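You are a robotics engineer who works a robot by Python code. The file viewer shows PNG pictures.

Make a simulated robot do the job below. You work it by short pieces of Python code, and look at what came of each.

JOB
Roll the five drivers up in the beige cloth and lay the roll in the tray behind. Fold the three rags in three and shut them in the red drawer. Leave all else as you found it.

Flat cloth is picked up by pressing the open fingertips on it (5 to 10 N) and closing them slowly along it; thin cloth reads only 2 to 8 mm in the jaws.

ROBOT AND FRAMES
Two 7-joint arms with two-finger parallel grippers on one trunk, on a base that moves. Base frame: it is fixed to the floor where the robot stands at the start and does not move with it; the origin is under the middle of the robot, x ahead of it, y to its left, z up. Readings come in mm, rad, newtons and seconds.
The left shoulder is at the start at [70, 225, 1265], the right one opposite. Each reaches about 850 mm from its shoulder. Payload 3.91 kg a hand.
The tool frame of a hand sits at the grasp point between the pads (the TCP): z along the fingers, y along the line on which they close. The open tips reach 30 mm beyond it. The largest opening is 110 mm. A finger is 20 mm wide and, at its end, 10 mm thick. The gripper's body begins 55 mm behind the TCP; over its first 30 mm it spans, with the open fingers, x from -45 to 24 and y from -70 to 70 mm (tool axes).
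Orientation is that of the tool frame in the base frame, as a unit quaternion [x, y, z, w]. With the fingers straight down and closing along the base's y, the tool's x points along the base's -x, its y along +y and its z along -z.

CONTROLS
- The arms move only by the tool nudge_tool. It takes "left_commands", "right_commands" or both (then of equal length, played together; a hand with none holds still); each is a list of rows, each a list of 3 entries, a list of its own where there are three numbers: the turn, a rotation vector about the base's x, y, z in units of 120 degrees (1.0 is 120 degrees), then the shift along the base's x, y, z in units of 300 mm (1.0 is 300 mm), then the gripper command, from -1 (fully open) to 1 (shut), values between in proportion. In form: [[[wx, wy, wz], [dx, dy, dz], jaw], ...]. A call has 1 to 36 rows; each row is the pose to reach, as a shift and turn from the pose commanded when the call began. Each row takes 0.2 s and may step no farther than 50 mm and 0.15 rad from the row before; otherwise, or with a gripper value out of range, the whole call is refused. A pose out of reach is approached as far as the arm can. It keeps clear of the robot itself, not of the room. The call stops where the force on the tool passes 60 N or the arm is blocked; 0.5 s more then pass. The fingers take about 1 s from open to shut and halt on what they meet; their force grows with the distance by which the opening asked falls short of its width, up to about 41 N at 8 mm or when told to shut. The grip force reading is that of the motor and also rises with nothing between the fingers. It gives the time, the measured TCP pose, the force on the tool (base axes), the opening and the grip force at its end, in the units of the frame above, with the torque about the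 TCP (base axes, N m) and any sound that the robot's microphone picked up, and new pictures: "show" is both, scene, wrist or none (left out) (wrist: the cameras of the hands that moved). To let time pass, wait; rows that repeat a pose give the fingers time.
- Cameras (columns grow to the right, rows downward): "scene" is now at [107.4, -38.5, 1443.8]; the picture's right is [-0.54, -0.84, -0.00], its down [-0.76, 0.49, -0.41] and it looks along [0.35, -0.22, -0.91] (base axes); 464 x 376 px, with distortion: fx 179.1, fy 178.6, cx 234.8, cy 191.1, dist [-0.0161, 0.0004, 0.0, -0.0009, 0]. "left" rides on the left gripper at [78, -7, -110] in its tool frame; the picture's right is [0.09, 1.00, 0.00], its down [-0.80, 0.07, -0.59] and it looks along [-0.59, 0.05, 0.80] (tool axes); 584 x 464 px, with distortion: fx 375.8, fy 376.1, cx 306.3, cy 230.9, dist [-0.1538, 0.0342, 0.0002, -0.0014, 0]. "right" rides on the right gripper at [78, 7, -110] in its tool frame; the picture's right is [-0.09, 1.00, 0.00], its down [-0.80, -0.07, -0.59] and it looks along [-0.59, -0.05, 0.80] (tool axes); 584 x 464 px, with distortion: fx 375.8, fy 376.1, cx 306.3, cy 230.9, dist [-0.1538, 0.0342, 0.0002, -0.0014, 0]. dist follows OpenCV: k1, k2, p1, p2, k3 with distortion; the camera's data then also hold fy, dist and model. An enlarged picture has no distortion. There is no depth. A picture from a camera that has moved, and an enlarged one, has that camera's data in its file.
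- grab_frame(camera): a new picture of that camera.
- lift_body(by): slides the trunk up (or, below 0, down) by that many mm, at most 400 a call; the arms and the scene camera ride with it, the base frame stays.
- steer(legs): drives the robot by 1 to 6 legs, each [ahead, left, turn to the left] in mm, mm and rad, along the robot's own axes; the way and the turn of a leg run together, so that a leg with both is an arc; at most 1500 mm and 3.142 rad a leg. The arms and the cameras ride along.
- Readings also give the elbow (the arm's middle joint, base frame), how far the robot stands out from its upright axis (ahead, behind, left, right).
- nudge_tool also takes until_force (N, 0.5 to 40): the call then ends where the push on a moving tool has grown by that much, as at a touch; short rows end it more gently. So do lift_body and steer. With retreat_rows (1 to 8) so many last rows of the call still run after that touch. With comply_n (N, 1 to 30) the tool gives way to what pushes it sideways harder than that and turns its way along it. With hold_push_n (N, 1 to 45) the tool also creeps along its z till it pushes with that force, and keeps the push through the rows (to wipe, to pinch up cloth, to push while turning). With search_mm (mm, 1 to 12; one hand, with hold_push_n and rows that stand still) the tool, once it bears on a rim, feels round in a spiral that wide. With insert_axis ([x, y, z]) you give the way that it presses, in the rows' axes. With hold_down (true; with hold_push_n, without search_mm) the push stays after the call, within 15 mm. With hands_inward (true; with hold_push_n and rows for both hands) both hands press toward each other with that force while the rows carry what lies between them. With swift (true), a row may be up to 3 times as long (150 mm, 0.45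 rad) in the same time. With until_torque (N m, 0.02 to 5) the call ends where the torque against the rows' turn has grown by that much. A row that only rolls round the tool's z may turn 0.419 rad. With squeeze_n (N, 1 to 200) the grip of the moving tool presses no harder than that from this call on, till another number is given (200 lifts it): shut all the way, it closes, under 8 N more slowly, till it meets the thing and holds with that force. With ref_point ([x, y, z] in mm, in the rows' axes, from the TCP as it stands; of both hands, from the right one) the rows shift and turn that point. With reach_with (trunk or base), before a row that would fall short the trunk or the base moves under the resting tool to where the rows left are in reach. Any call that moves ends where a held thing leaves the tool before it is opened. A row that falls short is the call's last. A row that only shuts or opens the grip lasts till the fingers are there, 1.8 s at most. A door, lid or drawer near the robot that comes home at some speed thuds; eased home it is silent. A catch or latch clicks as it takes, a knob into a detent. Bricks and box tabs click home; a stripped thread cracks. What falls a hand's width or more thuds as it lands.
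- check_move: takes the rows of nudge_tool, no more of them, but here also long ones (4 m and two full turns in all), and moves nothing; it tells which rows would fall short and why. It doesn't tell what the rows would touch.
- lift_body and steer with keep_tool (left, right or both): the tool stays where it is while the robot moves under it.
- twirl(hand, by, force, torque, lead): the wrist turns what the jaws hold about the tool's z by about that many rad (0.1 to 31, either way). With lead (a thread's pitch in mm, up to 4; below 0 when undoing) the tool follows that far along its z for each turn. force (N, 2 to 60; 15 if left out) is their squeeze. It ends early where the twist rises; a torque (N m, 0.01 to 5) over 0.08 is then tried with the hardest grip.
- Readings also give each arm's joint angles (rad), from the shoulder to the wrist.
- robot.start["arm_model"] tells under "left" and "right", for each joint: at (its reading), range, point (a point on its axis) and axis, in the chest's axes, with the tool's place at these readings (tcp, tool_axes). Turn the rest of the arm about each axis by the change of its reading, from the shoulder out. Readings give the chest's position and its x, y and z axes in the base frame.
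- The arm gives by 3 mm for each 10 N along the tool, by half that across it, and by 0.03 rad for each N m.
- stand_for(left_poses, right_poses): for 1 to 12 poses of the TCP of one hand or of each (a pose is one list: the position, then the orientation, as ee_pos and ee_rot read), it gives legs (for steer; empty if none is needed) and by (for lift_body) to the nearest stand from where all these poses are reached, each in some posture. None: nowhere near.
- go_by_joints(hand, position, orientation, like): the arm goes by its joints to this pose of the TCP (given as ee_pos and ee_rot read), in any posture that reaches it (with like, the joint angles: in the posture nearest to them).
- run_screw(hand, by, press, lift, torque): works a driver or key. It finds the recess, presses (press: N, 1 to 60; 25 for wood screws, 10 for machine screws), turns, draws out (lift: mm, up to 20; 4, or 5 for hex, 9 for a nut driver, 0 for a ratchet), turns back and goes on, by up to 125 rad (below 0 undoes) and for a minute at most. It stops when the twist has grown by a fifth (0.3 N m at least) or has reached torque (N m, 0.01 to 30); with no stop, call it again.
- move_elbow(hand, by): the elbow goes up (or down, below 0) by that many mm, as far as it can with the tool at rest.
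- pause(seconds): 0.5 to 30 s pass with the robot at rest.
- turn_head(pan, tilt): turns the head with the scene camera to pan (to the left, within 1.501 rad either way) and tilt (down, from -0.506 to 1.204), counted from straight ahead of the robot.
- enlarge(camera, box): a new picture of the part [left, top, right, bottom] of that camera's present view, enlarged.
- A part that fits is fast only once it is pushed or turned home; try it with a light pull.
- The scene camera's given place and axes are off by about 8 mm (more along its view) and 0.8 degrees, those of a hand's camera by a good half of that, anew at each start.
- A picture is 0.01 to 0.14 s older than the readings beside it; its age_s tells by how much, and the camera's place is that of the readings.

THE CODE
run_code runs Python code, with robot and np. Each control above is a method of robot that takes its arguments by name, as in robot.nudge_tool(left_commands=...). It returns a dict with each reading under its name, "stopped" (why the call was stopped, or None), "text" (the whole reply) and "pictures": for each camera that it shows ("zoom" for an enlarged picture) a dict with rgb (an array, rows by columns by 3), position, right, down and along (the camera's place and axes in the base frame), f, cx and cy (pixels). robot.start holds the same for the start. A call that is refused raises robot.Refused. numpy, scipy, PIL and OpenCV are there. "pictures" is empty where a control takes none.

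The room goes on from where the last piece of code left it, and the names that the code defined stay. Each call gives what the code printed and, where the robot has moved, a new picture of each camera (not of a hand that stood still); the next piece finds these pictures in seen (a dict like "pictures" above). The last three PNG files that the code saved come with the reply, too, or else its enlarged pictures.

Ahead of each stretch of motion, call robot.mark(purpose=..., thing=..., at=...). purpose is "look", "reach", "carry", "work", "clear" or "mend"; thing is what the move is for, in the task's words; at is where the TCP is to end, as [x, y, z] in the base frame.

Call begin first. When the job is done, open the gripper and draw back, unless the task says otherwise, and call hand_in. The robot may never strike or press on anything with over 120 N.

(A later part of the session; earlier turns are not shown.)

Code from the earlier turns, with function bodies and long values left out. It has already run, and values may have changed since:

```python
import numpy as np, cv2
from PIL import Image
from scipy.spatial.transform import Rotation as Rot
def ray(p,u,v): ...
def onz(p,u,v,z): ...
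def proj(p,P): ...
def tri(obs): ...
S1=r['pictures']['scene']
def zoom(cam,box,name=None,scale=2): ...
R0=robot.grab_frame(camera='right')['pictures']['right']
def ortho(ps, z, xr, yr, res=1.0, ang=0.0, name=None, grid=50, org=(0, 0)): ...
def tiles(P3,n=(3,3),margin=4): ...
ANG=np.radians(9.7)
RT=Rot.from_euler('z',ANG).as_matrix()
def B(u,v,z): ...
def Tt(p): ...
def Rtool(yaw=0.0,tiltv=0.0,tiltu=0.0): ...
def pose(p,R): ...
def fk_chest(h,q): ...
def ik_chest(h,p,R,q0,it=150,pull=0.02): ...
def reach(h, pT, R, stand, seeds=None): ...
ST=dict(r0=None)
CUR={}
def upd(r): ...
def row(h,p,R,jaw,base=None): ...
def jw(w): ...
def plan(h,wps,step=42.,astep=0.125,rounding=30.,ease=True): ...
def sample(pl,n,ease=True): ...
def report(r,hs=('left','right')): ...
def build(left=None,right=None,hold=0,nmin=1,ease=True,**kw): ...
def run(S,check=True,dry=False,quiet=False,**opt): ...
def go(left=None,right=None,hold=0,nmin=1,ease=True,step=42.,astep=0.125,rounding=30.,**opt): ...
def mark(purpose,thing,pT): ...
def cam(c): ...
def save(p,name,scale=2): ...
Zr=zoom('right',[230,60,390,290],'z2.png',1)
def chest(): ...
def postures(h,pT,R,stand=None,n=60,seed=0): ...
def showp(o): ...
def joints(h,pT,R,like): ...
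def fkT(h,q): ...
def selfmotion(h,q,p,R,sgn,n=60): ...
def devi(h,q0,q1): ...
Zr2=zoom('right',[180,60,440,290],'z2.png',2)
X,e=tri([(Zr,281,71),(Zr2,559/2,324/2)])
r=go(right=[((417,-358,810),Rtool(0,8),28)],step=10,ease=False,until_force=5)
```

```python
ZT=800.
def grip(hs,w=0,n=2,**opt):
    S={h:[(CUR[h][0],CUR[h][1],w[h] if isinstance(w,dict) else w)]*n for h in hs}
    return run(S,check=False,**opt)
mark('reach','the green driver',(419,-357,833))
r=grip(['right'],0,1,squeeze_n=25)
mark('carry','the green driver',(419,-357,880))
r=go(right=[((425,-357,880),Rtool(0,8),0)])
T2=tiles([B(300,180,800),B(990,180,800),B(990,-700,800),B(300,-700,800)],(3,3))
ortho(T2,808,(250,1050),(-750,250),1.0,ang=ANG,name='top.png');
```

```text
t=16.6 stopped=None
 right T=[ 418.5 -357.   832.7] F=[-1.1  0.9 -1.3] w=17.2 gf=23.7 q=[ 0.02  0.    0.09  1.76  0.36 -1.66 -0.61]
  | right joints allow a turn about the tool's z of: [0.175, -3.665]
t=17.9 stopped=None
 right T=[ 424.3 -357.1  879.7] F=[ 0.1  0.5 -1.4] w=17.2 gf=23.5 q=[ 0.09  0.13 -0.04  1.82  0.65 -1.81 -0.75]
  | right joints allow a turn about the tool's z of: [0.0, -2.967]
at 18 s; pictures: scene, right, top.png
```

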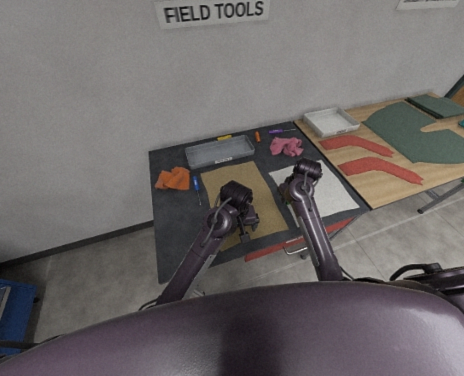

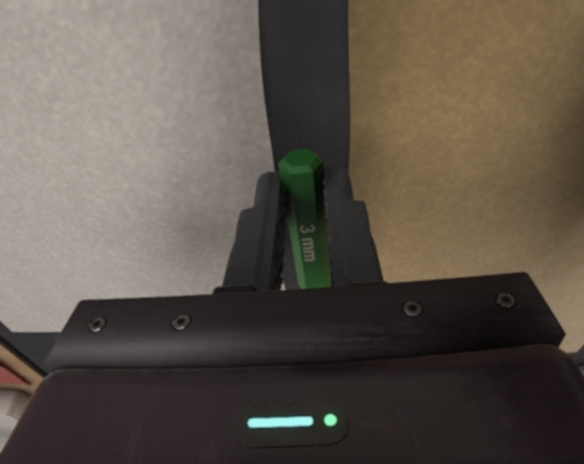

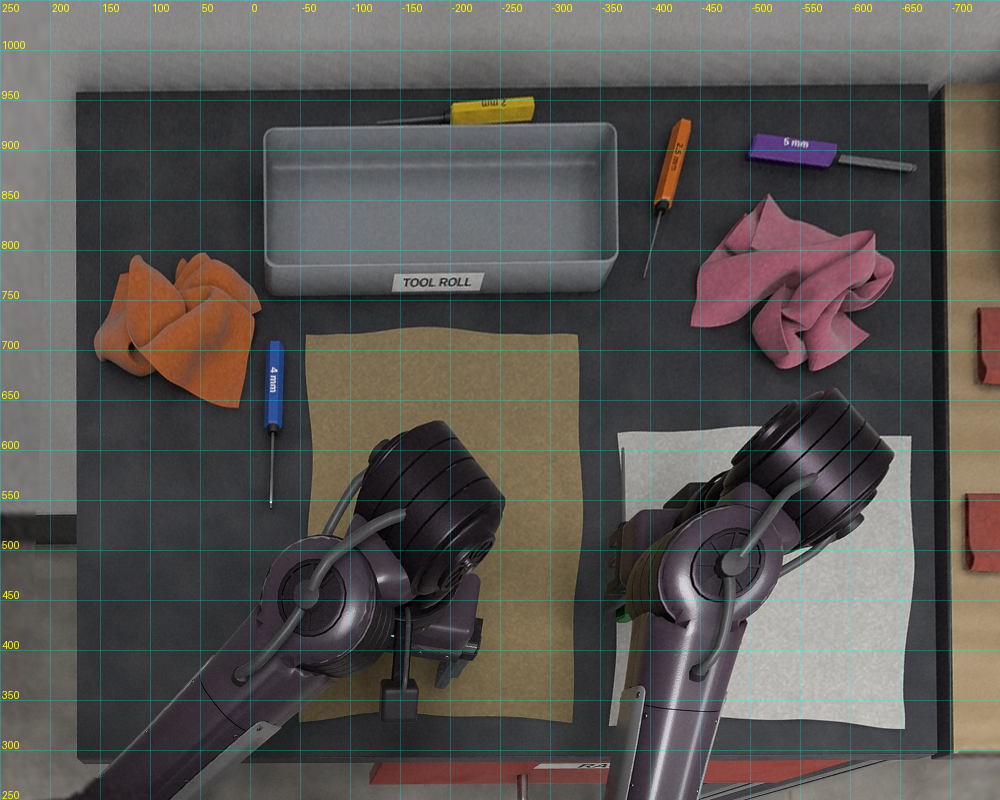

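```python
print(Tt(onz(R0,562,19,10)),Tt(onz(R0,207,93,10)),Tt(onz(R0,236,86,10)))
stB=(240,-200,0,1265)
for h,pT,R in(('right',(938,-272,834),Rtool(90,15)),('left',(938,-272,834),Rtool(-90,15)),('right',(900,-510,832),Rtool(85,5,-8)),('right',(920,-430,832),Rtool(-13,15)),('right',(570,-278,833),Rtool(90,0,8)),('right',(600,-278,833),Rtool(-90,0,8)),('right',(610,-102,833),Rtool(90,0,20)),('left',(700,-24,832),Rtool(0,8)),('left',(585,-102,832),Rtool(90,0,8))):
    print(h,pT); showp([o for o in postures(h,pT,R,stB,n=14) if o[0][5]<-0.5][:3])
def rel2T(pT,R,st):
    # pose now that becomes (pT,R) after driving to st
    x,y,th=ST['last']['robot x, y, heading']
    Rn=Rot.from_euler('z',th).as_matrix(); Rs=RT@Rot.from_euler('z',st[2],degrees=True).as_matrix()
    pr=Rs.T@(B(*pT)-B(st[0],st[1],0)); return Tt(Rn@pr+np.array([x,y,0])),Rn@Rs.T@R
pR,RR=rel2T((570,-278,885),Rtool(90,0,8),stB); pL,RL=rel2T((690,-24,900),Rtool(0,8),stB)
print(pR,pL)
go(left=[(pL,RL,32)],right=[(pR,RR,0)],dry=True)
```

```text
[342.6 129.4  10. ] [ 320.7 -752.3   10. ] [ 324.4 -676.3   10. ]
right (938, -272, 834)
[ 0.85 -0.2  -0.19  0.56  0.15 -1.18 -1.43] margin 0.20 elbow [ 546.4 -358.  1087.2]
[ 0.92 -0.09 -0.39  0.5  -0.4  -1.12 -0.84] margin 0.31 elbow [ 562.5 -386.5 1101.7]
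[ 0.91 -0.29 -0.02  0.46  0.48 -1.08 -1.81] margin 0.11 elbow [ 551.7 -335.1 1104.9]
left (938, -272, 834)
right (900, -510, 832)
[ 0.73  0.11 -0.05  0.79  0.12 -1.43 -1.65] margin 0.51 elbow [ 526.3 -455.6 1056.5]
[ 0.74  0.18 -0.07  0.77 -0.31 -1.41 -1.24] margin 0.58 elbow [ 528.2 -474.5 1062.4]
[ 0.87 -0.03  0.12  0.57  0.82 -1.24 -2.36] margin 0.38 elbow [ 556.  -417.1 1088.7]
right (920, -430, 832)
[ 0.67 -0.07  0.07  0.88  0.3  -1.28 -0.1 ] margin 0.34 elbow [ 515.1 -404.4 1043.8]
[ 0.76  0.19 -0.22  0.78 -0.72 -1.15  1.  ] margin 0.59 elbow [ 532.  -475.4 1066.7]
[ 0.8  -0.2   0.31  0.74  0.79 -1.1  -0.68] margin 0.20 elbow [ 538.9 -368.2 1074.8]
right (570, -278, 833)
[-0.25  0.12 -0.55  2.05  0.61 -1.73 -1.62] margin 0.28 elbow [ 255.1 -448.4  972.1]
right (600, -278, 833)
[-0.02  0.18 -0.71  1.91  1.14 -1.83  1.18] margin 0.18 elbow [ 322.6 -464.3  968.4]
right (610, -102, 833)
[-0.14 -0.28 -0.54  1.7   0.11 -1.55 -1.18] margin 0.12 elbow [ 290.6 -330.5  980.4]
[-0.11 -0.3  -0.38  1.67 -0.66 -1.55 -0.57] margin 0.10 elbow [ 302.3 -326.7  981. ]
[-0.04 -0.32 -0.31  1.6  -1.07 -1.54 -0.21] margin 0.09 elbow [ 322.7 -323.6  982. ]
left (700, -24, 832)
[-0.03  0.06 -0.23  1.82  0.27 -1.65 -0.03] margin 0.36 elbow [325.4  41.3 964.7]
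[ 0.04 -0.1   0.1   1.75 -0.96 -1.68  0.85] margin 0.30 elbow [344.4  -0.9 967.2]
[ 0.76  0.69 -1.05  1.66 -1.43 -0.69  2.29] margin 0.04 elbow [ 487.4  205.9 1096.3]
left (585, -102, 832)
[-0.19 -0.07 -0.26  1.94 -0.84 -1.91  2.64] margin 0.09 elbow [275.    1.4 967.8]
[ 0.05  0.36 -0.87  1.96  0.62 -1.88  1.84] margin 0.13 elbow [341.2 118.3 979.4]
[ 0.25  0.43 -1.13  1.91  1.09 -1.96  1.6 ] margin 0.04 elbow [392.2 134.9 995.2]
[ 308.  -136.1  885. ] [470.   93.5 900. ]
CHECK n=13: left hand would fall short: row 9, 10, 11, 12, 13 (row 9: the arm would meet the robot's body; short by 17.0 mm and 0.017 rad; another posture of the arm reaches the last pose; with reach_with the robot looks for a place from which the rows are in reach)
at 18 s; pictures: scene
```

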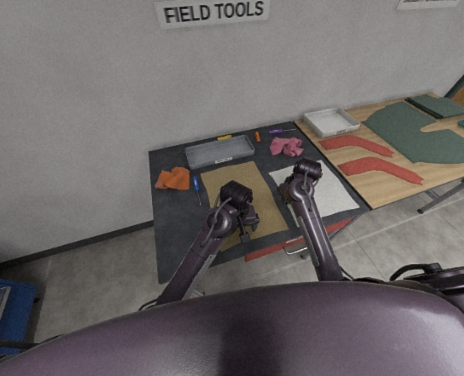

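```python
go(left=[(pL,RL,32)],dry=True)
for tv in (15,25):
  for z in (900,880):
    pL2,RL2=rel2T((690,-24,z),Rtool(0,tv),stB); go(left=[(pL2,RL2,32)],dry=True)
pL2,RL2=rel2T((690,-24,900),Rtool(0,12),stB)
go(left=[((440,-20,900),Rtool(-5,20),60),(pL2,RL2,32)],dry=True)
go(left=[((440,-20,900),Rtool(-5,20),60),(pL2,RL2,32)],right=[(pR,RR,0)],dry=True)
```

```text
CHECK n=7: left hand would fall short: row 5, 6, 7 (row 5: the arm would meet the robot's body; short by 20.0 mm and 0.017 rad; another posture of the arm reaches the last pose; with reach_with the robot looks for a place from which the rows are in reach)
CHECK n=7: every row is in reach
CHECK n=7: every row is in reach
CHECK n=7: every row is in reach
CHECK n=7: every row is in reach
CHECK n=7: left hand would fall short: row 7 (row 7: the arm would meet the robot's body; short by 17.0 mm and 0.017 rad; another posture of the arm reaches the last pose; with reach_with the robot looks for a place from which the rows are in reach)
CHECK n=13: left hand would fall short: row 13 (row 13: the arm would meet the robot's body; short by 9.0 mm and 0.017 rad; another posture of the arm reaches the last pose; with reach_with the robot looks for a place from which the rows are in reach)
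at 18 s; pictures: scene
```

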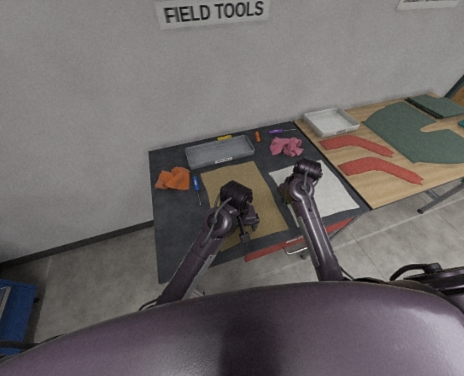

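```python
pL2,RL2=rel2T((685,-24,900),Rtool(0,16),stB)
mark('carry','the green driver',(570,-278,885))
r=go(left=[(pL2,RL2,32)],right=[(pR,RR,0)])
def stand():
    x,y,th=ST['last']['robot x, y, heading']; p=Tt([x,y,0]); return p[0],p[1],np.degrees(th-ANG)
def drive(pts,**opt):
    # pts: list of (u,v,heading deg) in table frame
    u,v,h=stand(); legs=[]
    for (u1,v1,h1) in pts:
        dth=np.radians(h1-h); d=Rot.from_euler('z',-h,degrees=True).as_matrix()@np.array([u1-u,v1-v,0])
        if abs(dth)>1e-3:
            A=np.array([[np.sin(dth),-(1-np.cos(dth))],[1-np.cos(dth),np.sin(dth)]])/dth; d[:2]=np.linalg.solve(A,d[:2])
        legs.append([float(d[0]),float(d[1]),float(dth)]); u,v,h=u1,v1,h1
    r=robot.steer(legs=legs,**opt); upd(r); report(r); print('stand',np.round(stand(),1),'chest',r['chest position'],r['stands out']); return r
r=drive([(20,-200,0),(240,-200,0)])
```

```text
t=21.7 stopped=None
 left T=[464.6  95.  900.7] F=[-0.9 -0.6  0.1] w=32.0 gf=0.0 q=[-0.12  0.04 -0.15  2.09 -0.12 -1.69  0.27]
 right T=[ 307.7 -136.1  884.3] F=[-0.5 -0.7 -2.1] w=17.2 gf=24.0 q=[-0.28  0.07 -0.45  2.2   0.25 -1.85 -1.35]
  | left joints allow a turn about the tool's z of: [0.0, -3.491]
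  | right joints allow a turn about the tool's z of: [0.698, -1.745]
t=25.4 stopped=None
 left T=[686.6 -28.3 900.7] F=[ 0.5  0.5 -1. ] w=32.0 gf=0.0 q=[-0.12  0.04 -0.15  2.09 -0.12 -1.69  0.27]
 right T=[ 570.8 -282.9  884.7] F=[-0.1 -0.5 -1.6] w=17.2 gf=24.0 q=[-0.28  0.07 -0.45  2.2   0.25 -1.85 -1.35]
stand [ 247.9 -197.2   -0.6] chest [277.7, -155.2, 1265.2] [470.0, 260.0, 290.0, 310.0]
at 25 s; pictures: scene, right, left
```

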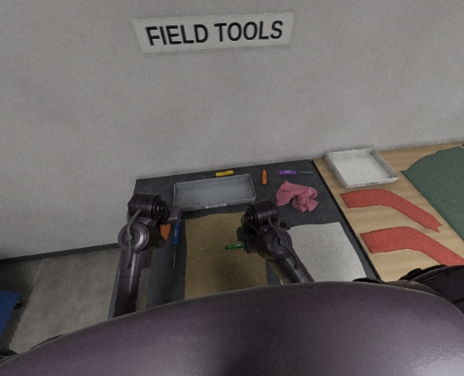

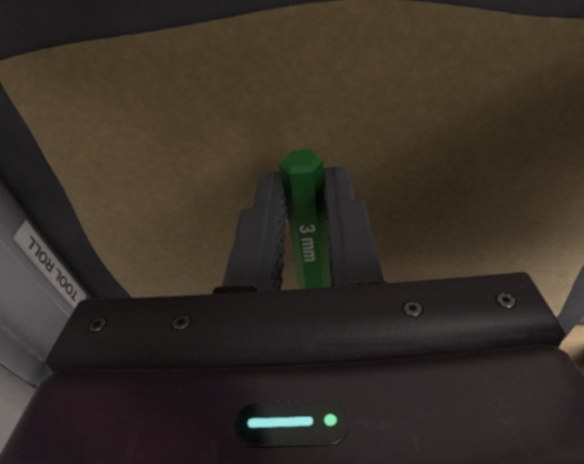

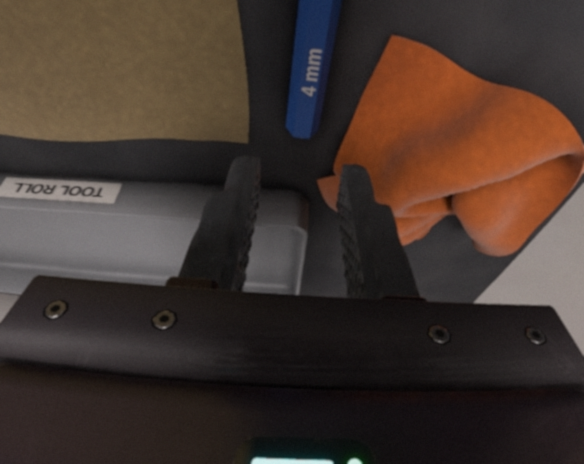

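```python
T3=tiles([B(520,180,800),B(1000,180,800),B(1000,-700,800),B(520,-700,800)],(3,2))
ortho(T3,800,(450,1020),(-720,200),0.8,ang=ANG,name='top.png');
S2=T3[0]
im=np.hstack([S1['rgb'][0:70,130:320],S2['rgb'][0:70,120:310]])
Image.fromarray(np.vstack([im[:,:190],im[:,190:]]).astype(np.uint8)).resize((190*6,140*6),Image.LANCZOS).save('z1.png')
L2=cam('left');R4=cam('right')
ortho([L2,R4],800,(480,820),(-400,100),0.5,ang=ANG,name='top2.png');
```

```text
at 25 s; pictures: top.png, z1.png, top2.png
```

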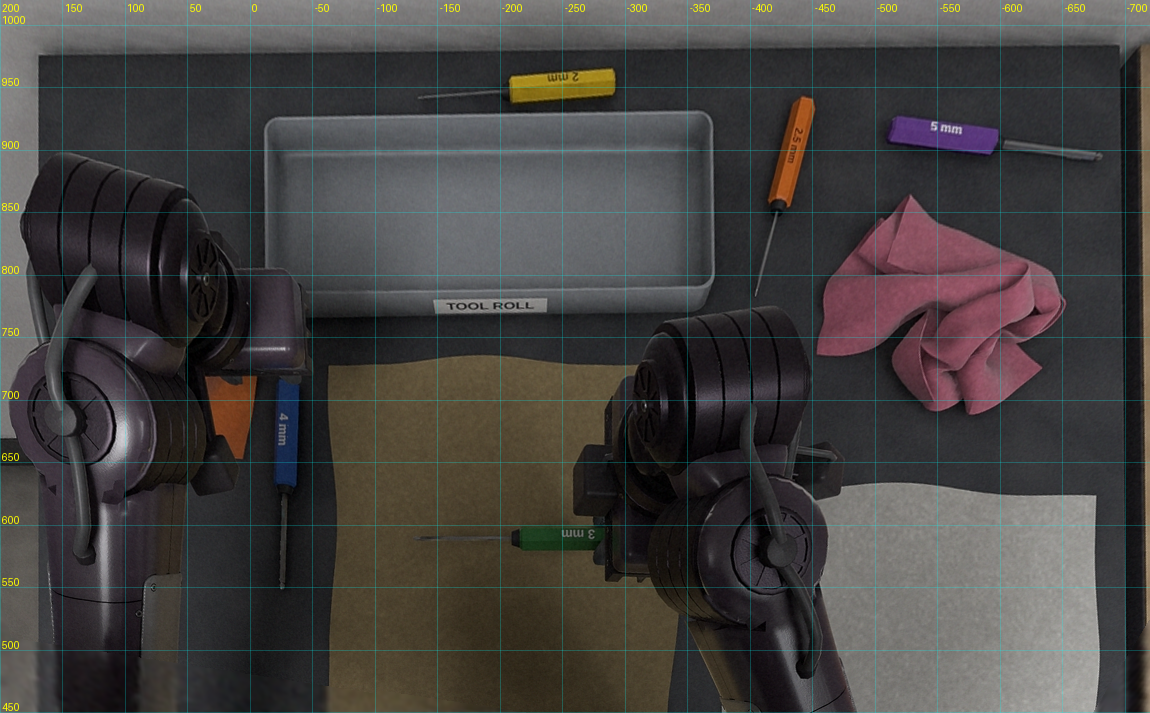

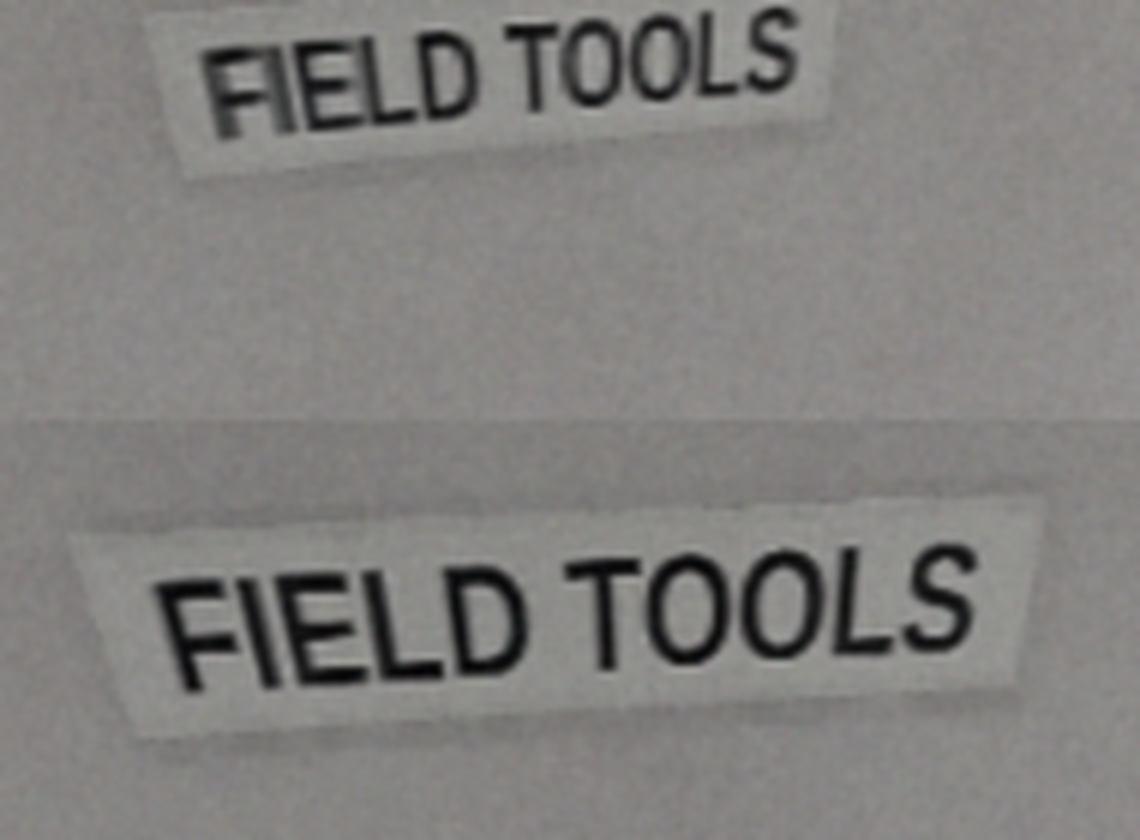

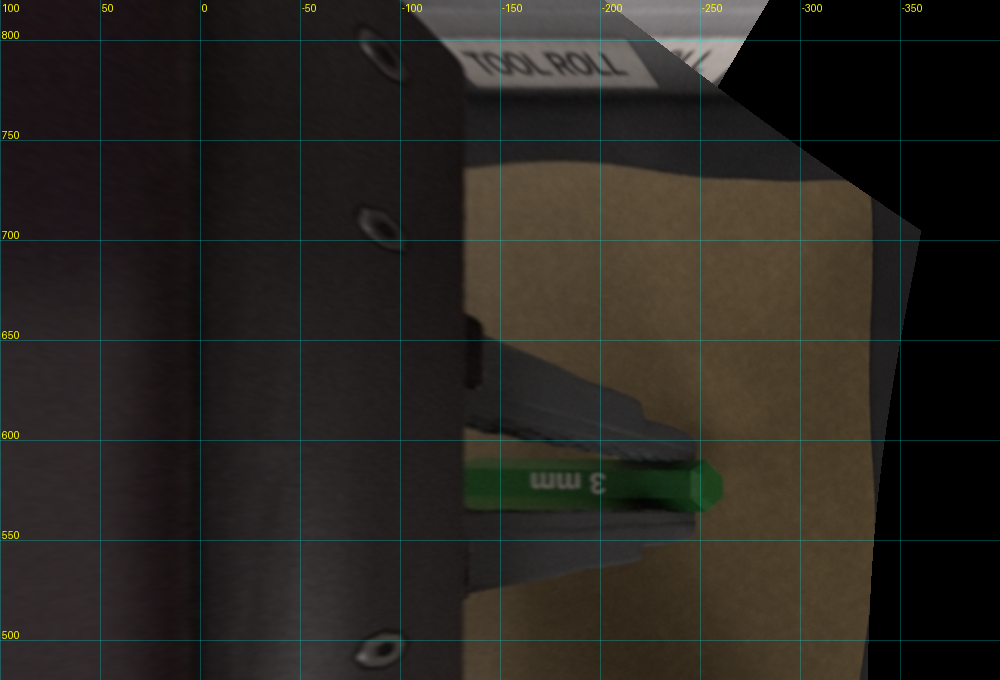

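```python
for a,b in(((537,108),(608,668)),((226,137),(193,690)),((186,182),(138,741)),((828,121),(1015,687)),((352,126),(350,680))):
    X,e=tri([(S1,130+a[0]/6-.4,a[1]/6-.4),(S2,120+b[0]/6-.4,(b[1]-420)/6-.4)]);print(Tt(X),e)
Zw=zoom('scene',[20,230,130,290],'z1.png')
Zt=zoom('scene',[205,160,275,215],'z2.png')
ortho([L2],809,(560,800),(-120,80),0.3,ang=ANG,name='top2.png',grid=20);
```

```text
[1015.1 -269.7 1296.2] [np.float64(0.3), np.float64(0.3)]
[1017.8  -78.  1294.9] [np.float64(0.2), np.float64(0.2)]
[1009.7  -48.4 1278.5] [np.float64(0.7), np.float64(0.7)]
[1049.5 -488.5 1271.8] [np.float64(0.1), np.float64(0.1)]
[1002.2 -151.1 1298.5] [np.float64(1.0), np.float64(1.0)]
at 25 s; pictures: z1.png, z2.png, top2.png
```

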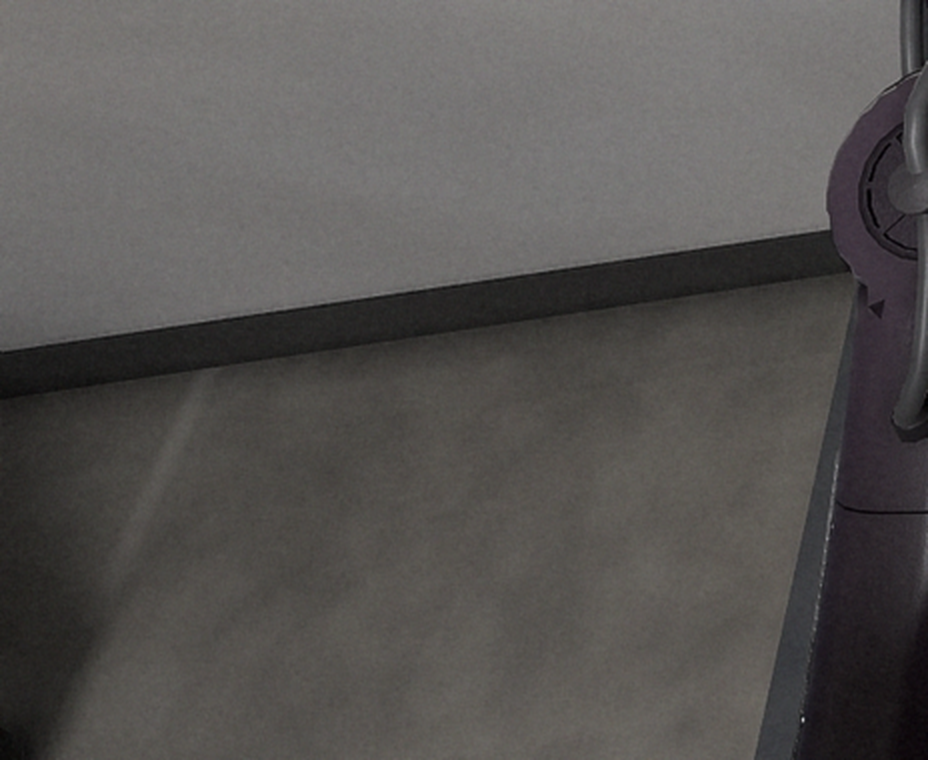

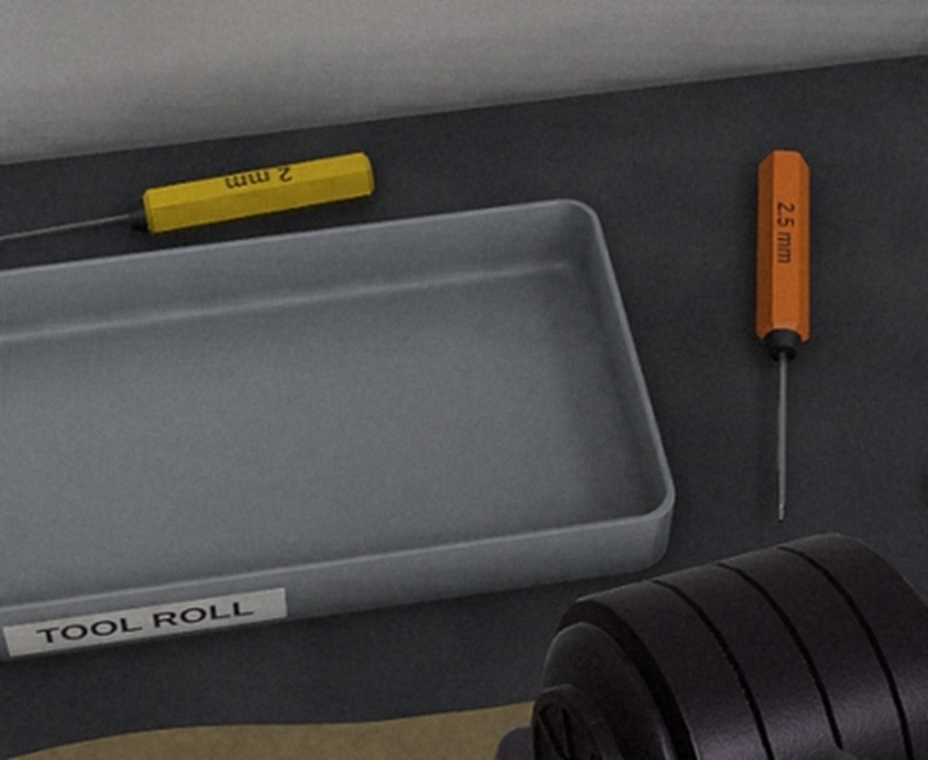

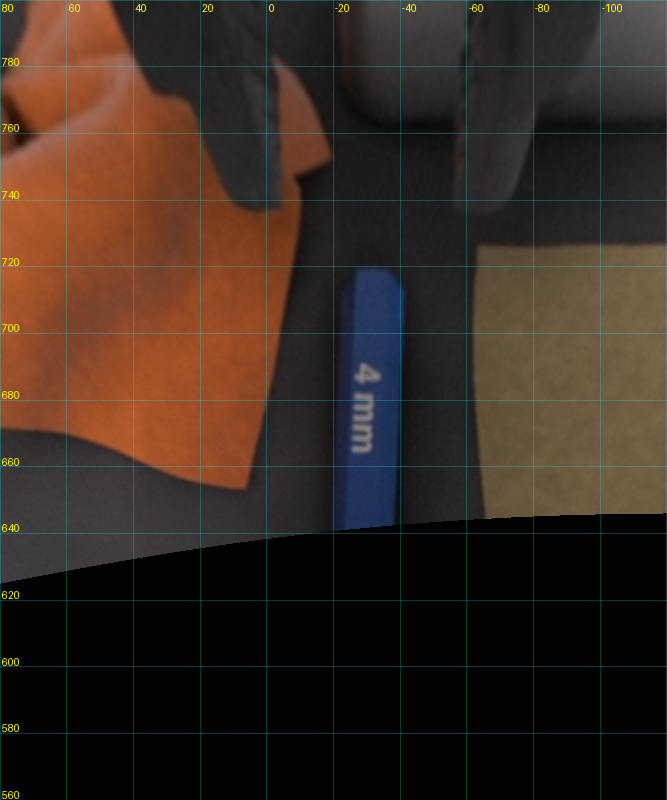

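```python
print(Tt(onz(Zw,200,170,0)))
def toolpose(h):
    r=ST['last']; return np.array(r[h+'_ee_pos']),Rot.from_quat(r[h+'_ee_rot']).as_matrix()
p,R=toolpose('left')
for s in(-1,1): print(proj(L2,p+R@np.array([10,s*16,30])))
def tcp_from_tip(tipT,R,back=30.): return np.array(tipT,float)-back*(RT.T@R[:,2])
Rb=Rtool(-2,8)
pb=tcp_from_tip((702,-31,828),Rb)
mark('carry','the green driver',(577,-284,835))
r=go(right=[((577,-284,835),Rtool(90,0,8),0)],left=[(pb,Rb,28)],step=25)
L3=cam('left'); Zl3=zoom('left',[180,60,440,290],'z2.png',2)
```

```text
[ 974.4 1063.6    0. ]
[[270.7 160.8]]
[[347.9 167. ]]
t=27.3 stopped=None
 left T=[697.7 -31.2 858.4] F=[ 0.  -0.3  0.1] w=28.8 gf=0.1 q=[-0.03 -0.05 -0.05  1.89 -0.38 -1.73  0.38]
 right T=[ 576.5 -283.9  835.1] F=[ 0.   0.1 -1. ] w=17.2 gf=24.3 q=[-0.32  0.03 -0.41  2.08  0.25 -1.72 -1.42]
  | left joints allow a turn about the tool's z of: [0.0, -3.665]
  | right joints allow a turn about the tool's z of: [0.873, -1.745]
at 27 s; pictures: scene, right, left, z2.png
```

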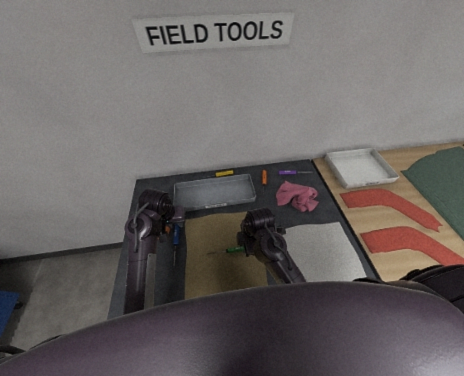

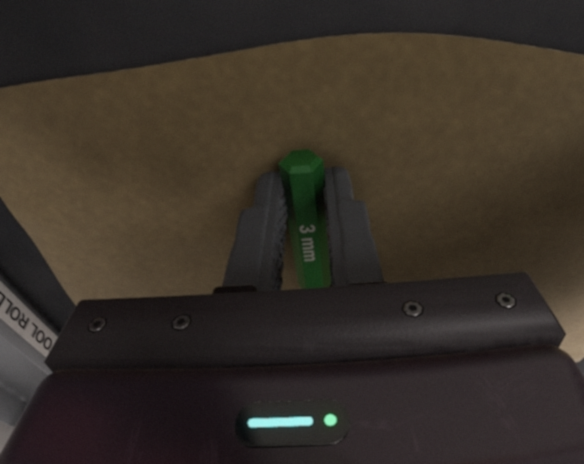

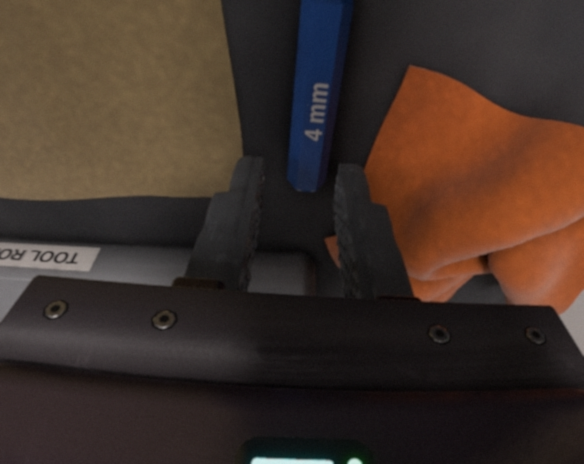

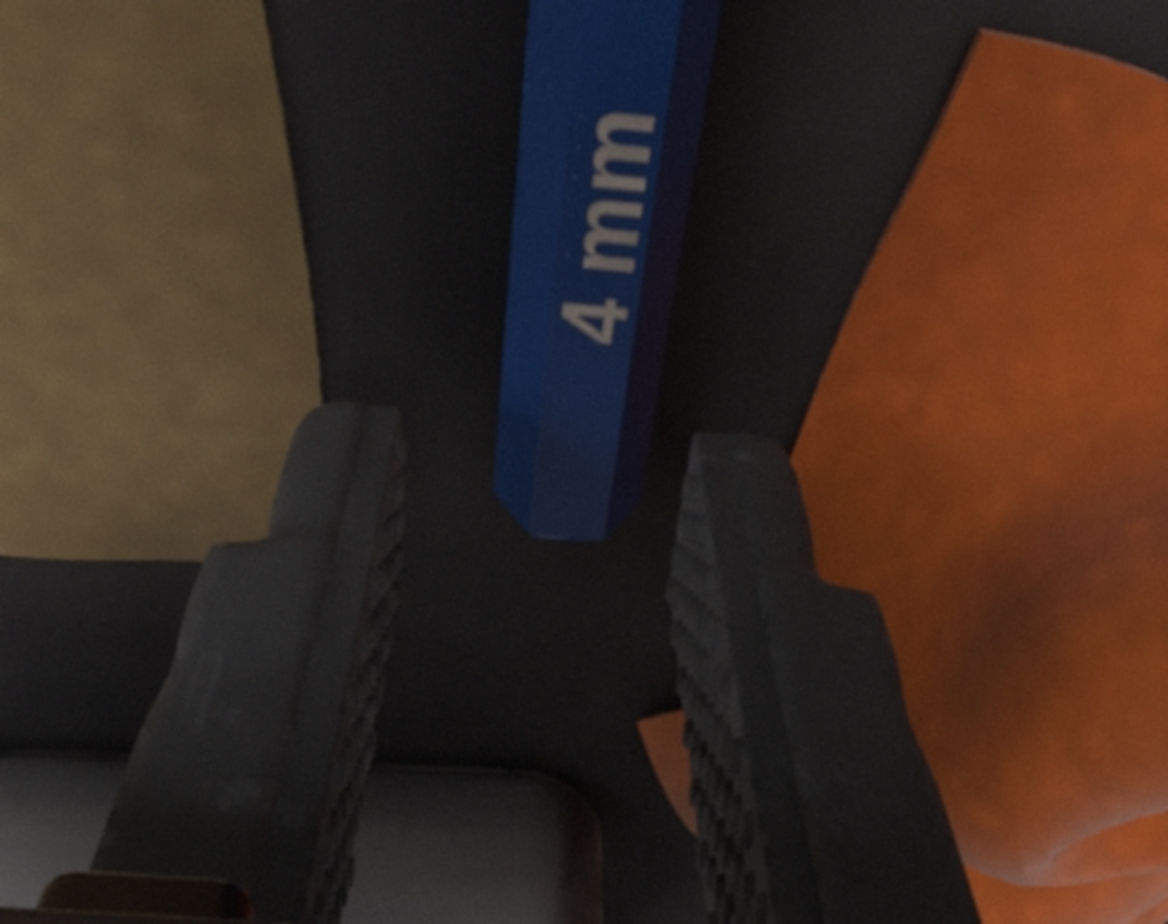

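```python
p,R=toolpose('left')
pr=np.array([proj(Zl3,p+R@np.array([10,s*14.4,30]))[0] for s in(-1,1)]); ob=np.array([[400,408],[693,433]])/2
d=(p+R@np.array([10,0,30])-Zl3['position'])@Zl3['along']
print(pr,ob,d,Zl3['f'])
OFF={'left':np.r_[(pr.mean(0)-ob.mean(0))*d/Zl3['f'],0],'right':np.array([0.6,-3.7,0]),'scene':np.zeros(3)}
print(OFF)
def fix(p,c):
    p=dict(p); o=OFF[c]; p['position']=np.array(p['position'])+o[0]*np.array(p['right'])+o[1]*np.array(p['down'])+o[2]*np.array(p['along']); return p
_zoom=zoom
def zoom(c,box,name=None,scale=2): return fix(_zoom(c,box,name,scale),c)
def cam(c): return fix(robot.grab_frame(camera=c)['pictures'][c],c)
Z=fix(Zl3,'left')
for u,v in((495,495),(640,505),(527,10),(720,10),(568,540)): print(Tt(onz(Z,u/2,v/2,809)))
print(Tt(onz(Z,595/2,320/2,817.5)),tri([(fix(L2,'left'),310,90),(Z,595/2,320/2)]))
```

```text
[[223.  211.3]
 [357.1 222. ]] [[200.  204. ]
 [346.5 216.5]] 154.04797141319816 720.5
{'left': array([3.6, 1.4, 0. ]), 'right': array([ 0.6, -3.7,  0. ]), 'scene': array([0., 0., 0.])}
[715.7 -36.8 809. ]
[716.2 -18.2 809. ]
[656.4 -34.7 809. ]
[655.4 -15.7 809. ]
[722.4 -27.1 809. ]
[685.3 -26.1 817.5] (array([705.1,  96. , 772.1]), [np.float64(0.1), np.float64(0.1)])
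at 27 s; pictures: none, as the robot has not moved
```

```python
pb=tcp_from_tip((700,-27.3,803),Rb)
mark('reach','the blue driver',pb)
r=go(left=[(pb,Rb,28)],right=[((577,-284,835),None,27)],step=12,ease=False,hold=1)
r=run({'left':[(CUR['left'][0],CUR['left'][1],0)]*3,'right':[(CUR['right'][0]+[0,0,z],CUR['right'][1],27) for z in (8,25,45)]},check=False,squeeze_n=25)
for u,v in((783,152),(783,335),(781,518)): print('orange',Tt(onz(Zt,u/2,v/2,812 if v<200 else 808)))
for u,v in((372,175),(146,212),(0,238)): print('yellow',Tt(onz(Zt,u/2,v/2,808)))
```

```text
t=28.4 stopped=None
 left T=[696.1 -27.5 832.6] F=[-0.2 -0.4  0.9] w=28.8 gf=0.0 q=[-0.05 -0.02 -0.05  1.84 -0.38 -1.66  0.39]
 right T=[ 576.7 -283.4  834.6] F=[ 0.3 -0.4 -0.5] w=27.2 gf=0.1 q=[-0.31  0.04 -0.41  2.07  0.25 -1.72 -1.41]
  | left joints allow a turn about the tool's z of: [0.175, -3.84]
  | right joints allow a turn about the tool's z of: [0.873, -1.745]
t=29.5 stopped=None
 left T=[695.5 -27.2 833.2] F=[ 0.3 -0.4  0.9] w=17.2 gf=23.5 q=[-0.06 -0.02 -0.05  1.85 -0.38 -1.65  0.39]
 right T=[ 576.3 -284.4  879.9] F=[-1.1  0.1 -0.9] w=27.2 gf=0.2 q=[-0.27  0.06 -0.44  2.18  0.24 -1.85 -1.36]
  | left joints allow a turn about the tool's z of: [0.175, -3.84]
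  | right joints allow a turn about the tool's z of: [0.698, -1.571]
orange [ 931.  -439.9  812. ]
orange [ 851.9 -420.6  808. ]
orange [ 778.3 -401.4  808. ]
yellow [ 946.  -290.7  808. ]
yellow [ 940.8 -207.8  808. ]
yellow [ 936.5 -155.3  808. ]
at 29 s; pictures: scene, right, left
```

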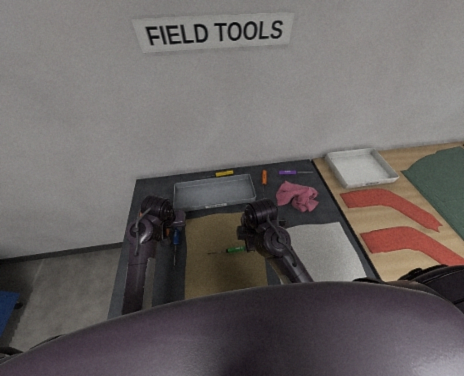

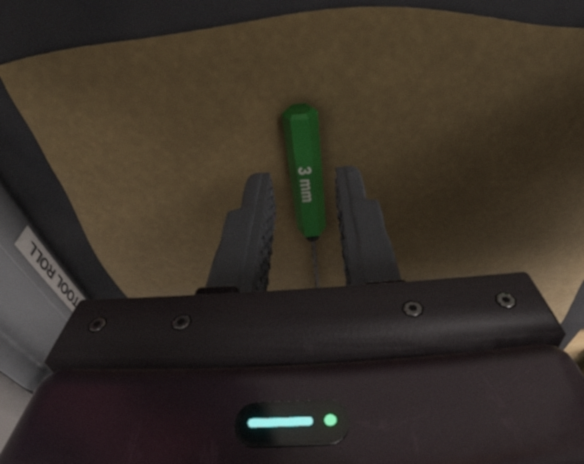

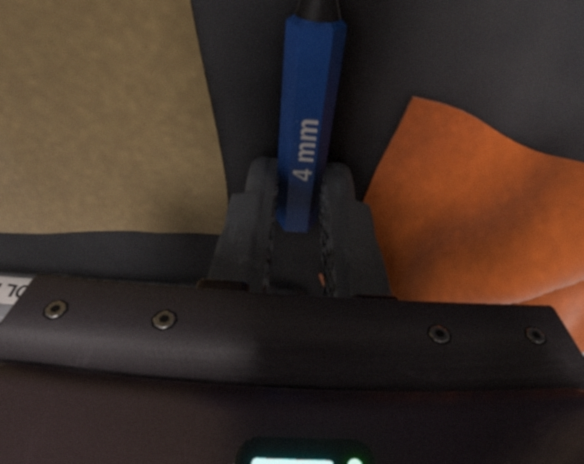

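```python
def Rz(a): return Rot.from_euler('z',a,degrees=True).as_matrix()
Ro=Rz(-14)@Rtool(0,6); po=tcp_from_tip((913,-435.5,840),Ro)
Rb2=Rz(92)@Rb; pb2=tcp_from_tip((592,-116,806),Rb2)
mark('carry','the blue driver',pb2)
S=build(left=[((690,-30,868),Rz(5)@Rb,0),(pb2+[0,0,32],Rb2,0),(pb2+[0,0,12],Rb2,0)],right=[((680,-350,905),Rtool(55,12),28),((860,-425,895),Rz(-8)@Rtool(0,10),28),(po,Ro,28)])
r=run(S)
L4=cam('left');R5=cam('right')
ortho([R5],809,(800,1000),(-540,-340),0.3,ang=ANG,name='top2.png',grid=20);
Zc=zoom('scene',[185,215,285,285]); ortho([Zc],809,(520,740),(-350,-50),0.3,ang=ANG,name='top.png',grid=20);
```

```text
t=33.8 stopped=None
 left T=[ 592.1 -120.   848.2] F=[ 1.1 -0.3  0.1] w=17.2 gf=23.8 q=[-0.02  0.24 -0.71  1.99  0.2  -1.91  2.1 ]
 right T=[ 910.1 -434.6  869.1] F=[-0.9 -0.4 -2.2] w=27.2 gf=0.1 q=[ 0.82 -0.08 -0.01  0.77  0.8  -1.46 -0.49]
  | left joints allow a turn about the tool's z of: [1.745, -1.222]
  | right joints allow a turn about the tool's z of: [5.236, -4.712]
at 34 s; pictures: scene, right, left, top2.png, top.png
```

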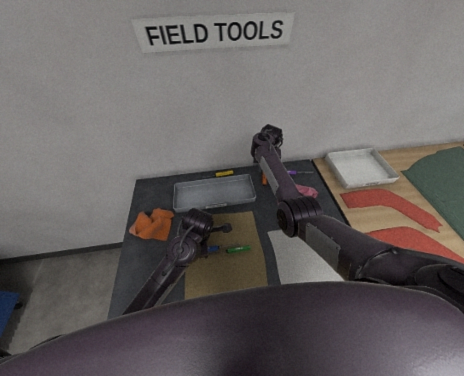

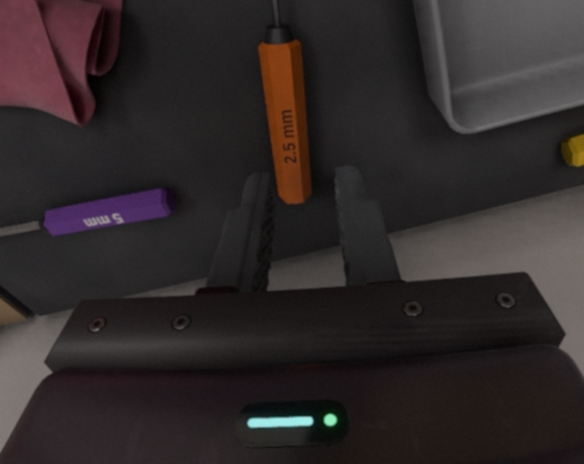

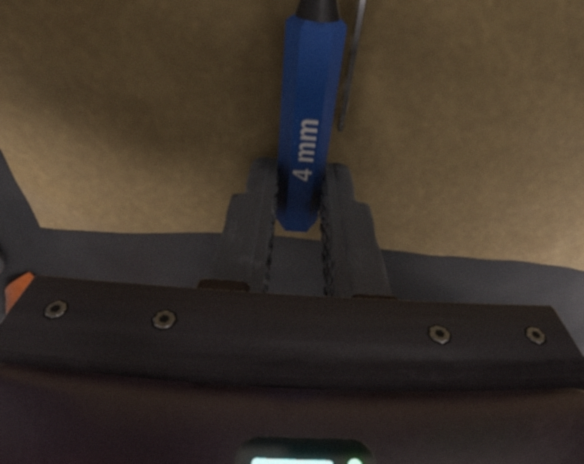

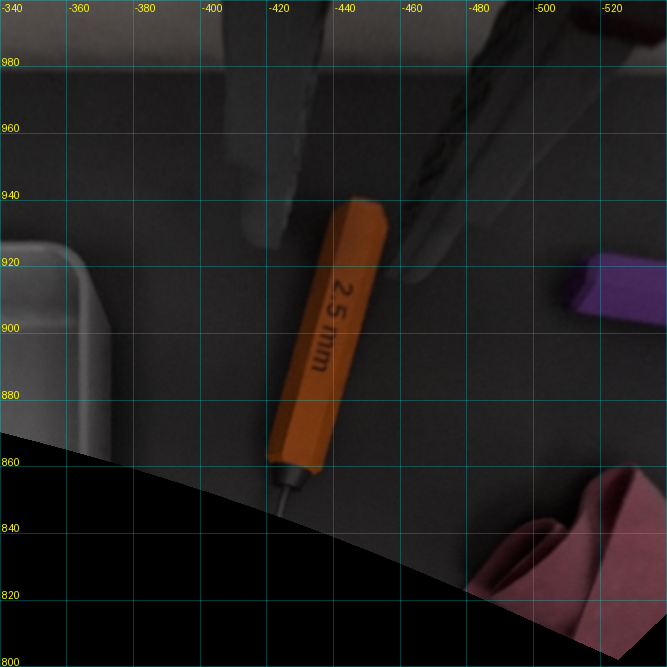

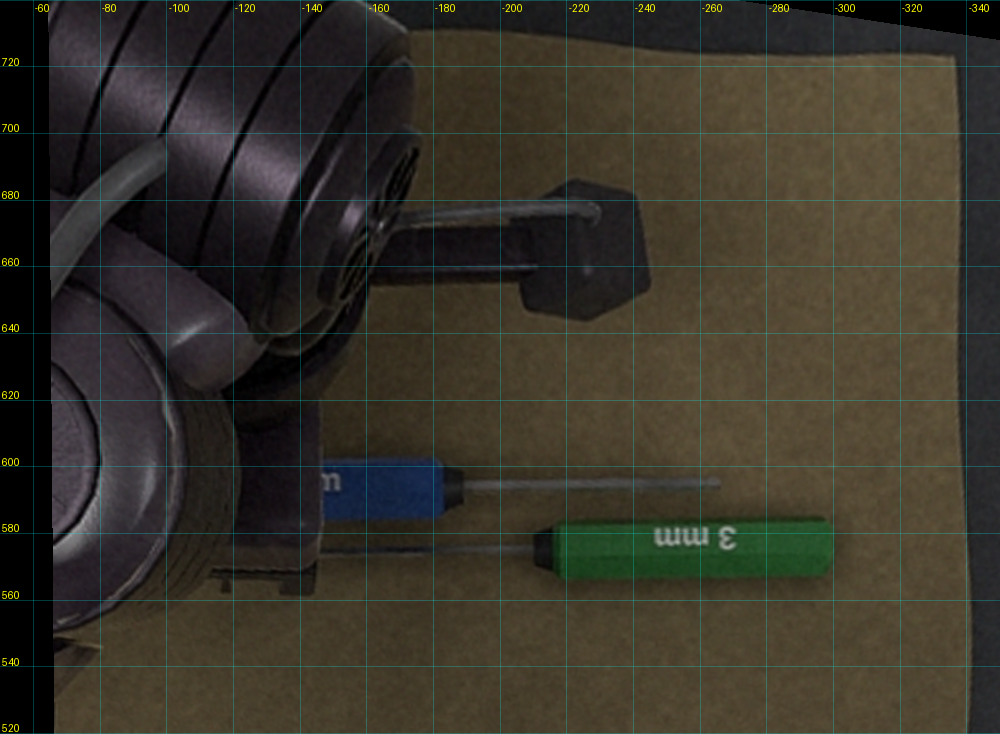

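```python
print('green tip',Tt(onz(L4,342,128,810)))
pb2=tcp_from_tip((589.5,-115,805),Rb2); po=tcp_from_tip((919,-443.3,803),Ro)
mark('reach','the orange driver',po)
r=go(left=[(pb2,Rb2,0)],right=[(po+[0,0,20],Ro,28),(po,Ro,28)],step=15,rounding=5)
r=run({'left':[(CUR['left'][0],CUR['left'][1],25)]*3,'right':[(CUR['right'][0],CUR['right'][1],0)]*3},check=False,squeeze_n=25)
for u,v in((168,201),(47,222),(0,231)): print('purple',Tt(onz(R5,u,v,809)))
print('yellow end',Tt(onz(R5,568,152,809)))
```

```text
green tip [ 574.8 -138.   810. ]
t=35.6 stopped=None
 left T=[ 589.8 -119.5  835.2] F=[ 2.   0.6 -0.2] w=17.2 gf=23.5 q=[-0.04  0.25 -0.71  1.97  0.2  -1.87  2.1 ]
 right T=[ 916.5 -442.9  832.8] F=[ 0.4  1.  -1.2] w=27.2 gf=0.1 q=[ 0.85 -0.09  0.1   0.62  0.67 -1.31 -0.43]
  | left joints allow a turn about the tool's z of: [1.745, -1.396]
  | right joints allow a turn about the tool's z of: [3.84, -4.363]
t=37.0 stopped=None
 left T=[ 589.7 -119.7  834.7] F=[1.9 0.8 0.2] w=25.2 gf=0.0 q=[-0.04  0.25 -0.71  1.97  0.2  -1.87  2.1 ]
 right T=[ 915.7 -442.6  833.1] F=[-0.4  0.4 -1.2] w=17.2 gf=22.5 q=[ 0.85 -0.09  0.1   0.62  0.68 -1.32 -0.43]
  | left joints allow a turn about the tool's z of: [1.745, -1.396]
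  | right joints allow a turn about the tool's z of: [3.84, -4.363]
purple [ 915.6 -514.   809. ]
purple [ 902.9 -594.   809. ]
purple [ 897.2 -631.9  809. ]
yellow end [ 954.  -304.1  809. ]
at 37 s; pictures: scene, right, left
```

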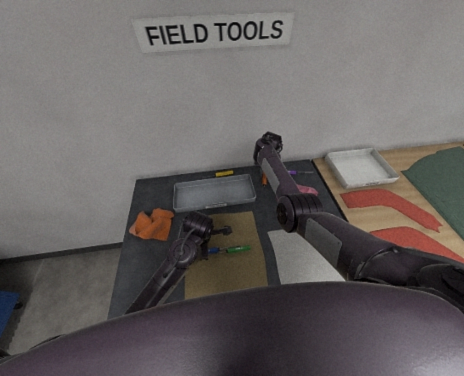

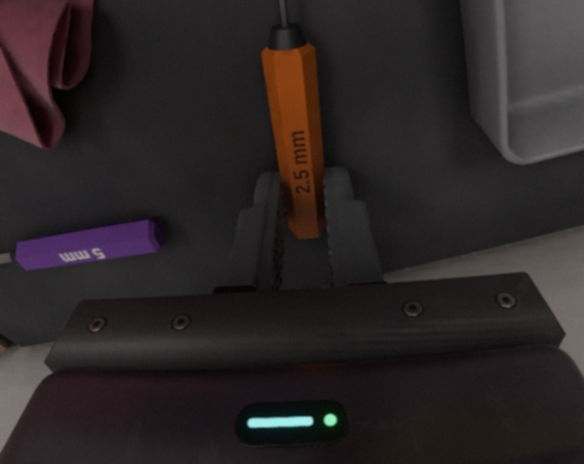

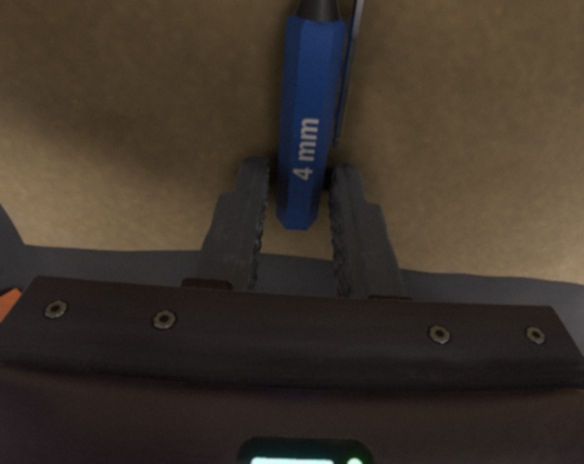

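```python
Ro2=Rz(-76)@Ro; po2=tcp_from_tip((607,-283,805),Ro2)
mark('carry','the orange driver',po2)
S=build(left=[((590,-119,875),None,25),((640,-30,900),Rtool(45,14),30),((680,20,900),Rtool(0,18),35)],right=[((905,-440,885),Rz(-3)@Ro,0),((700,-325,892),Rz(-55)@Rtool(0,12),0),(po2+[0,0,35],Ro2,0),(po2+[0,0,18],Ro2,0)])
r=run(S)
R6=cam('right')
ortho([R6],809,(520,680),(-340,-140),0.25,ang=ANG,name='top2.png',grid=20);
Zc=zoom('scene',[185,215,285,285]); ortho([Zc],809,(520,740),(-350,-50),0.3,ang=ANG,name='top.png',grid=20);
```

```text
CHECK n=15: right hand would fall short: row 4, 5, 6, 7, 8, 9, 10, 11, 12, 13, 14, 15 (row 4: the arm would meet the robot's body; short by 37.0 mm and 0.105 rad; the last pose is in reach with the trunk moved by -100.0 mm; with reach_with the robot looks for a place from which the rows are in reach)
Traceback (most recent call last):
  File "code34", line 5, in <module>
    r=run(S)
  File "code10", line 54, in run
    raise RuntimeError('not in reach')
RuntimeError: not in reach
at 37 s; pictures: scene
```

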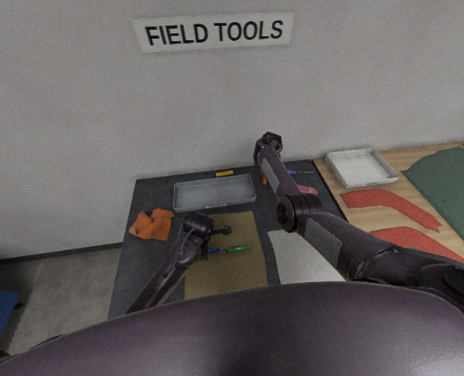

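```python
Lw=[((590,-119,875),None,25),((640,-30,900),Rtool(45,14),30),((680,20,900),Rtool(0,18),35)]
for tv in (15,25,35):
    Rw=[((905,-440,885),Rtool(-20,tv*0.6),0),((700,-325,892),Rtool(-70,tv),0),(po2+[0,0,40],Rot.from_rotvec(RT@[0,-np.radians(tv*0.5),0]).as_matrix()@Ro2,0),(po2+[0,0,15],Ro2,0)]
    go(right=Rw,dry=True); go(left=Lw,right=Rw,dry=True)
```

```text
CHECK n=14: right hand would fall short: row 12, 13, 14 (row 12: the arm would meet the other arm; short by 19.0 mm and 0.07 rad; the last pose is in reach with the trunk moved by -100.0 mm; with reach_with the robot looks for a place from which the rows are in reach)
CHECK n=15: every row is in reach
CHECK n=15: right hand would fall short: row 12, 13, 14, 15 (row 12: the arm would meet the other arm; short by 13.0 mm and 0.052 rad; the last pose is in reach with the trunk moved by -100.0 mm; with reach_with the robot looks for a place from which the rows are in reach)
CHECK n=15: every row is in reach
CHECK n=17: right hand would fall short: row 13, 14, 15, 16, 17 (row 13: the arm would meet the other arm; short by 7.0 mm and 0.035 rad; the last pose is in reach with the trunk moved by -100.0 mm; with reach_with the robot looks for a place from which the rows are in reach)
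CHECK n=17: every row is in reach
at 37 s; pictures: scene
```

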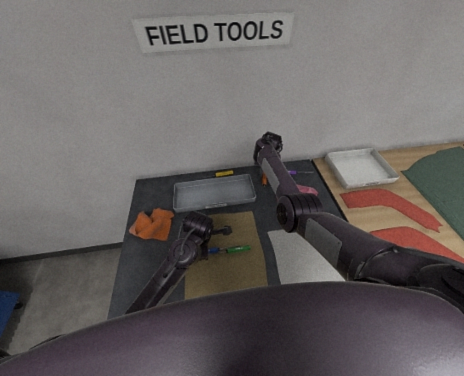

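```python
tv=15
Rw=[((905,-440,890),Rtool(-20,tv*0.6),0),((700,-325,895),Rtool(-70,tv),0),(po2+[0,0,42],Rot.from_rotvec(RT@[0,-np.radians(tv*0.4),0]).as_matrix()@Ro2,0),(po2+[0,0,18],Ro2,0)]
r=go(left=Lw,right=Rw)
R6=cam('right')
ortho([R6],809,(520,680),(-340,-140),0.25,ang=ANG,name='top2.png',grid=20);
Zc=zoom('scene',[185,215,285,285]); ortho([Zc],809,(520,740),(-350,-50),0.3,ang=ANG,name='top.png',grid=20);
```

```text
CHECK n=15: right hand would fall short: row 5, 6, 7, 8, 9, 10, 11, 12, 13, 14, 15 (row 5: the arm would meet the robot's body; short by 30.0 mm and 0.105 rad; the last pose is in reach with the trunk moved by -100.0 mm; with reach_with the robot looks for a place from which the rows are in reach)
Traceback (most recent call last):
  File "code36", line 4, in <module>
    r=go(left=Lw,right=Rw)
  File "code10", line 71, in go
    return run(build(left,right,hold,nmin,ease,step=step,astep=astep,rounding=rounding),**opt)
  File "code10", line 54, in run
    raise RuntimeError('not in reach')
RuntimeError: not in reach
at 37 s; pictures: scene
```

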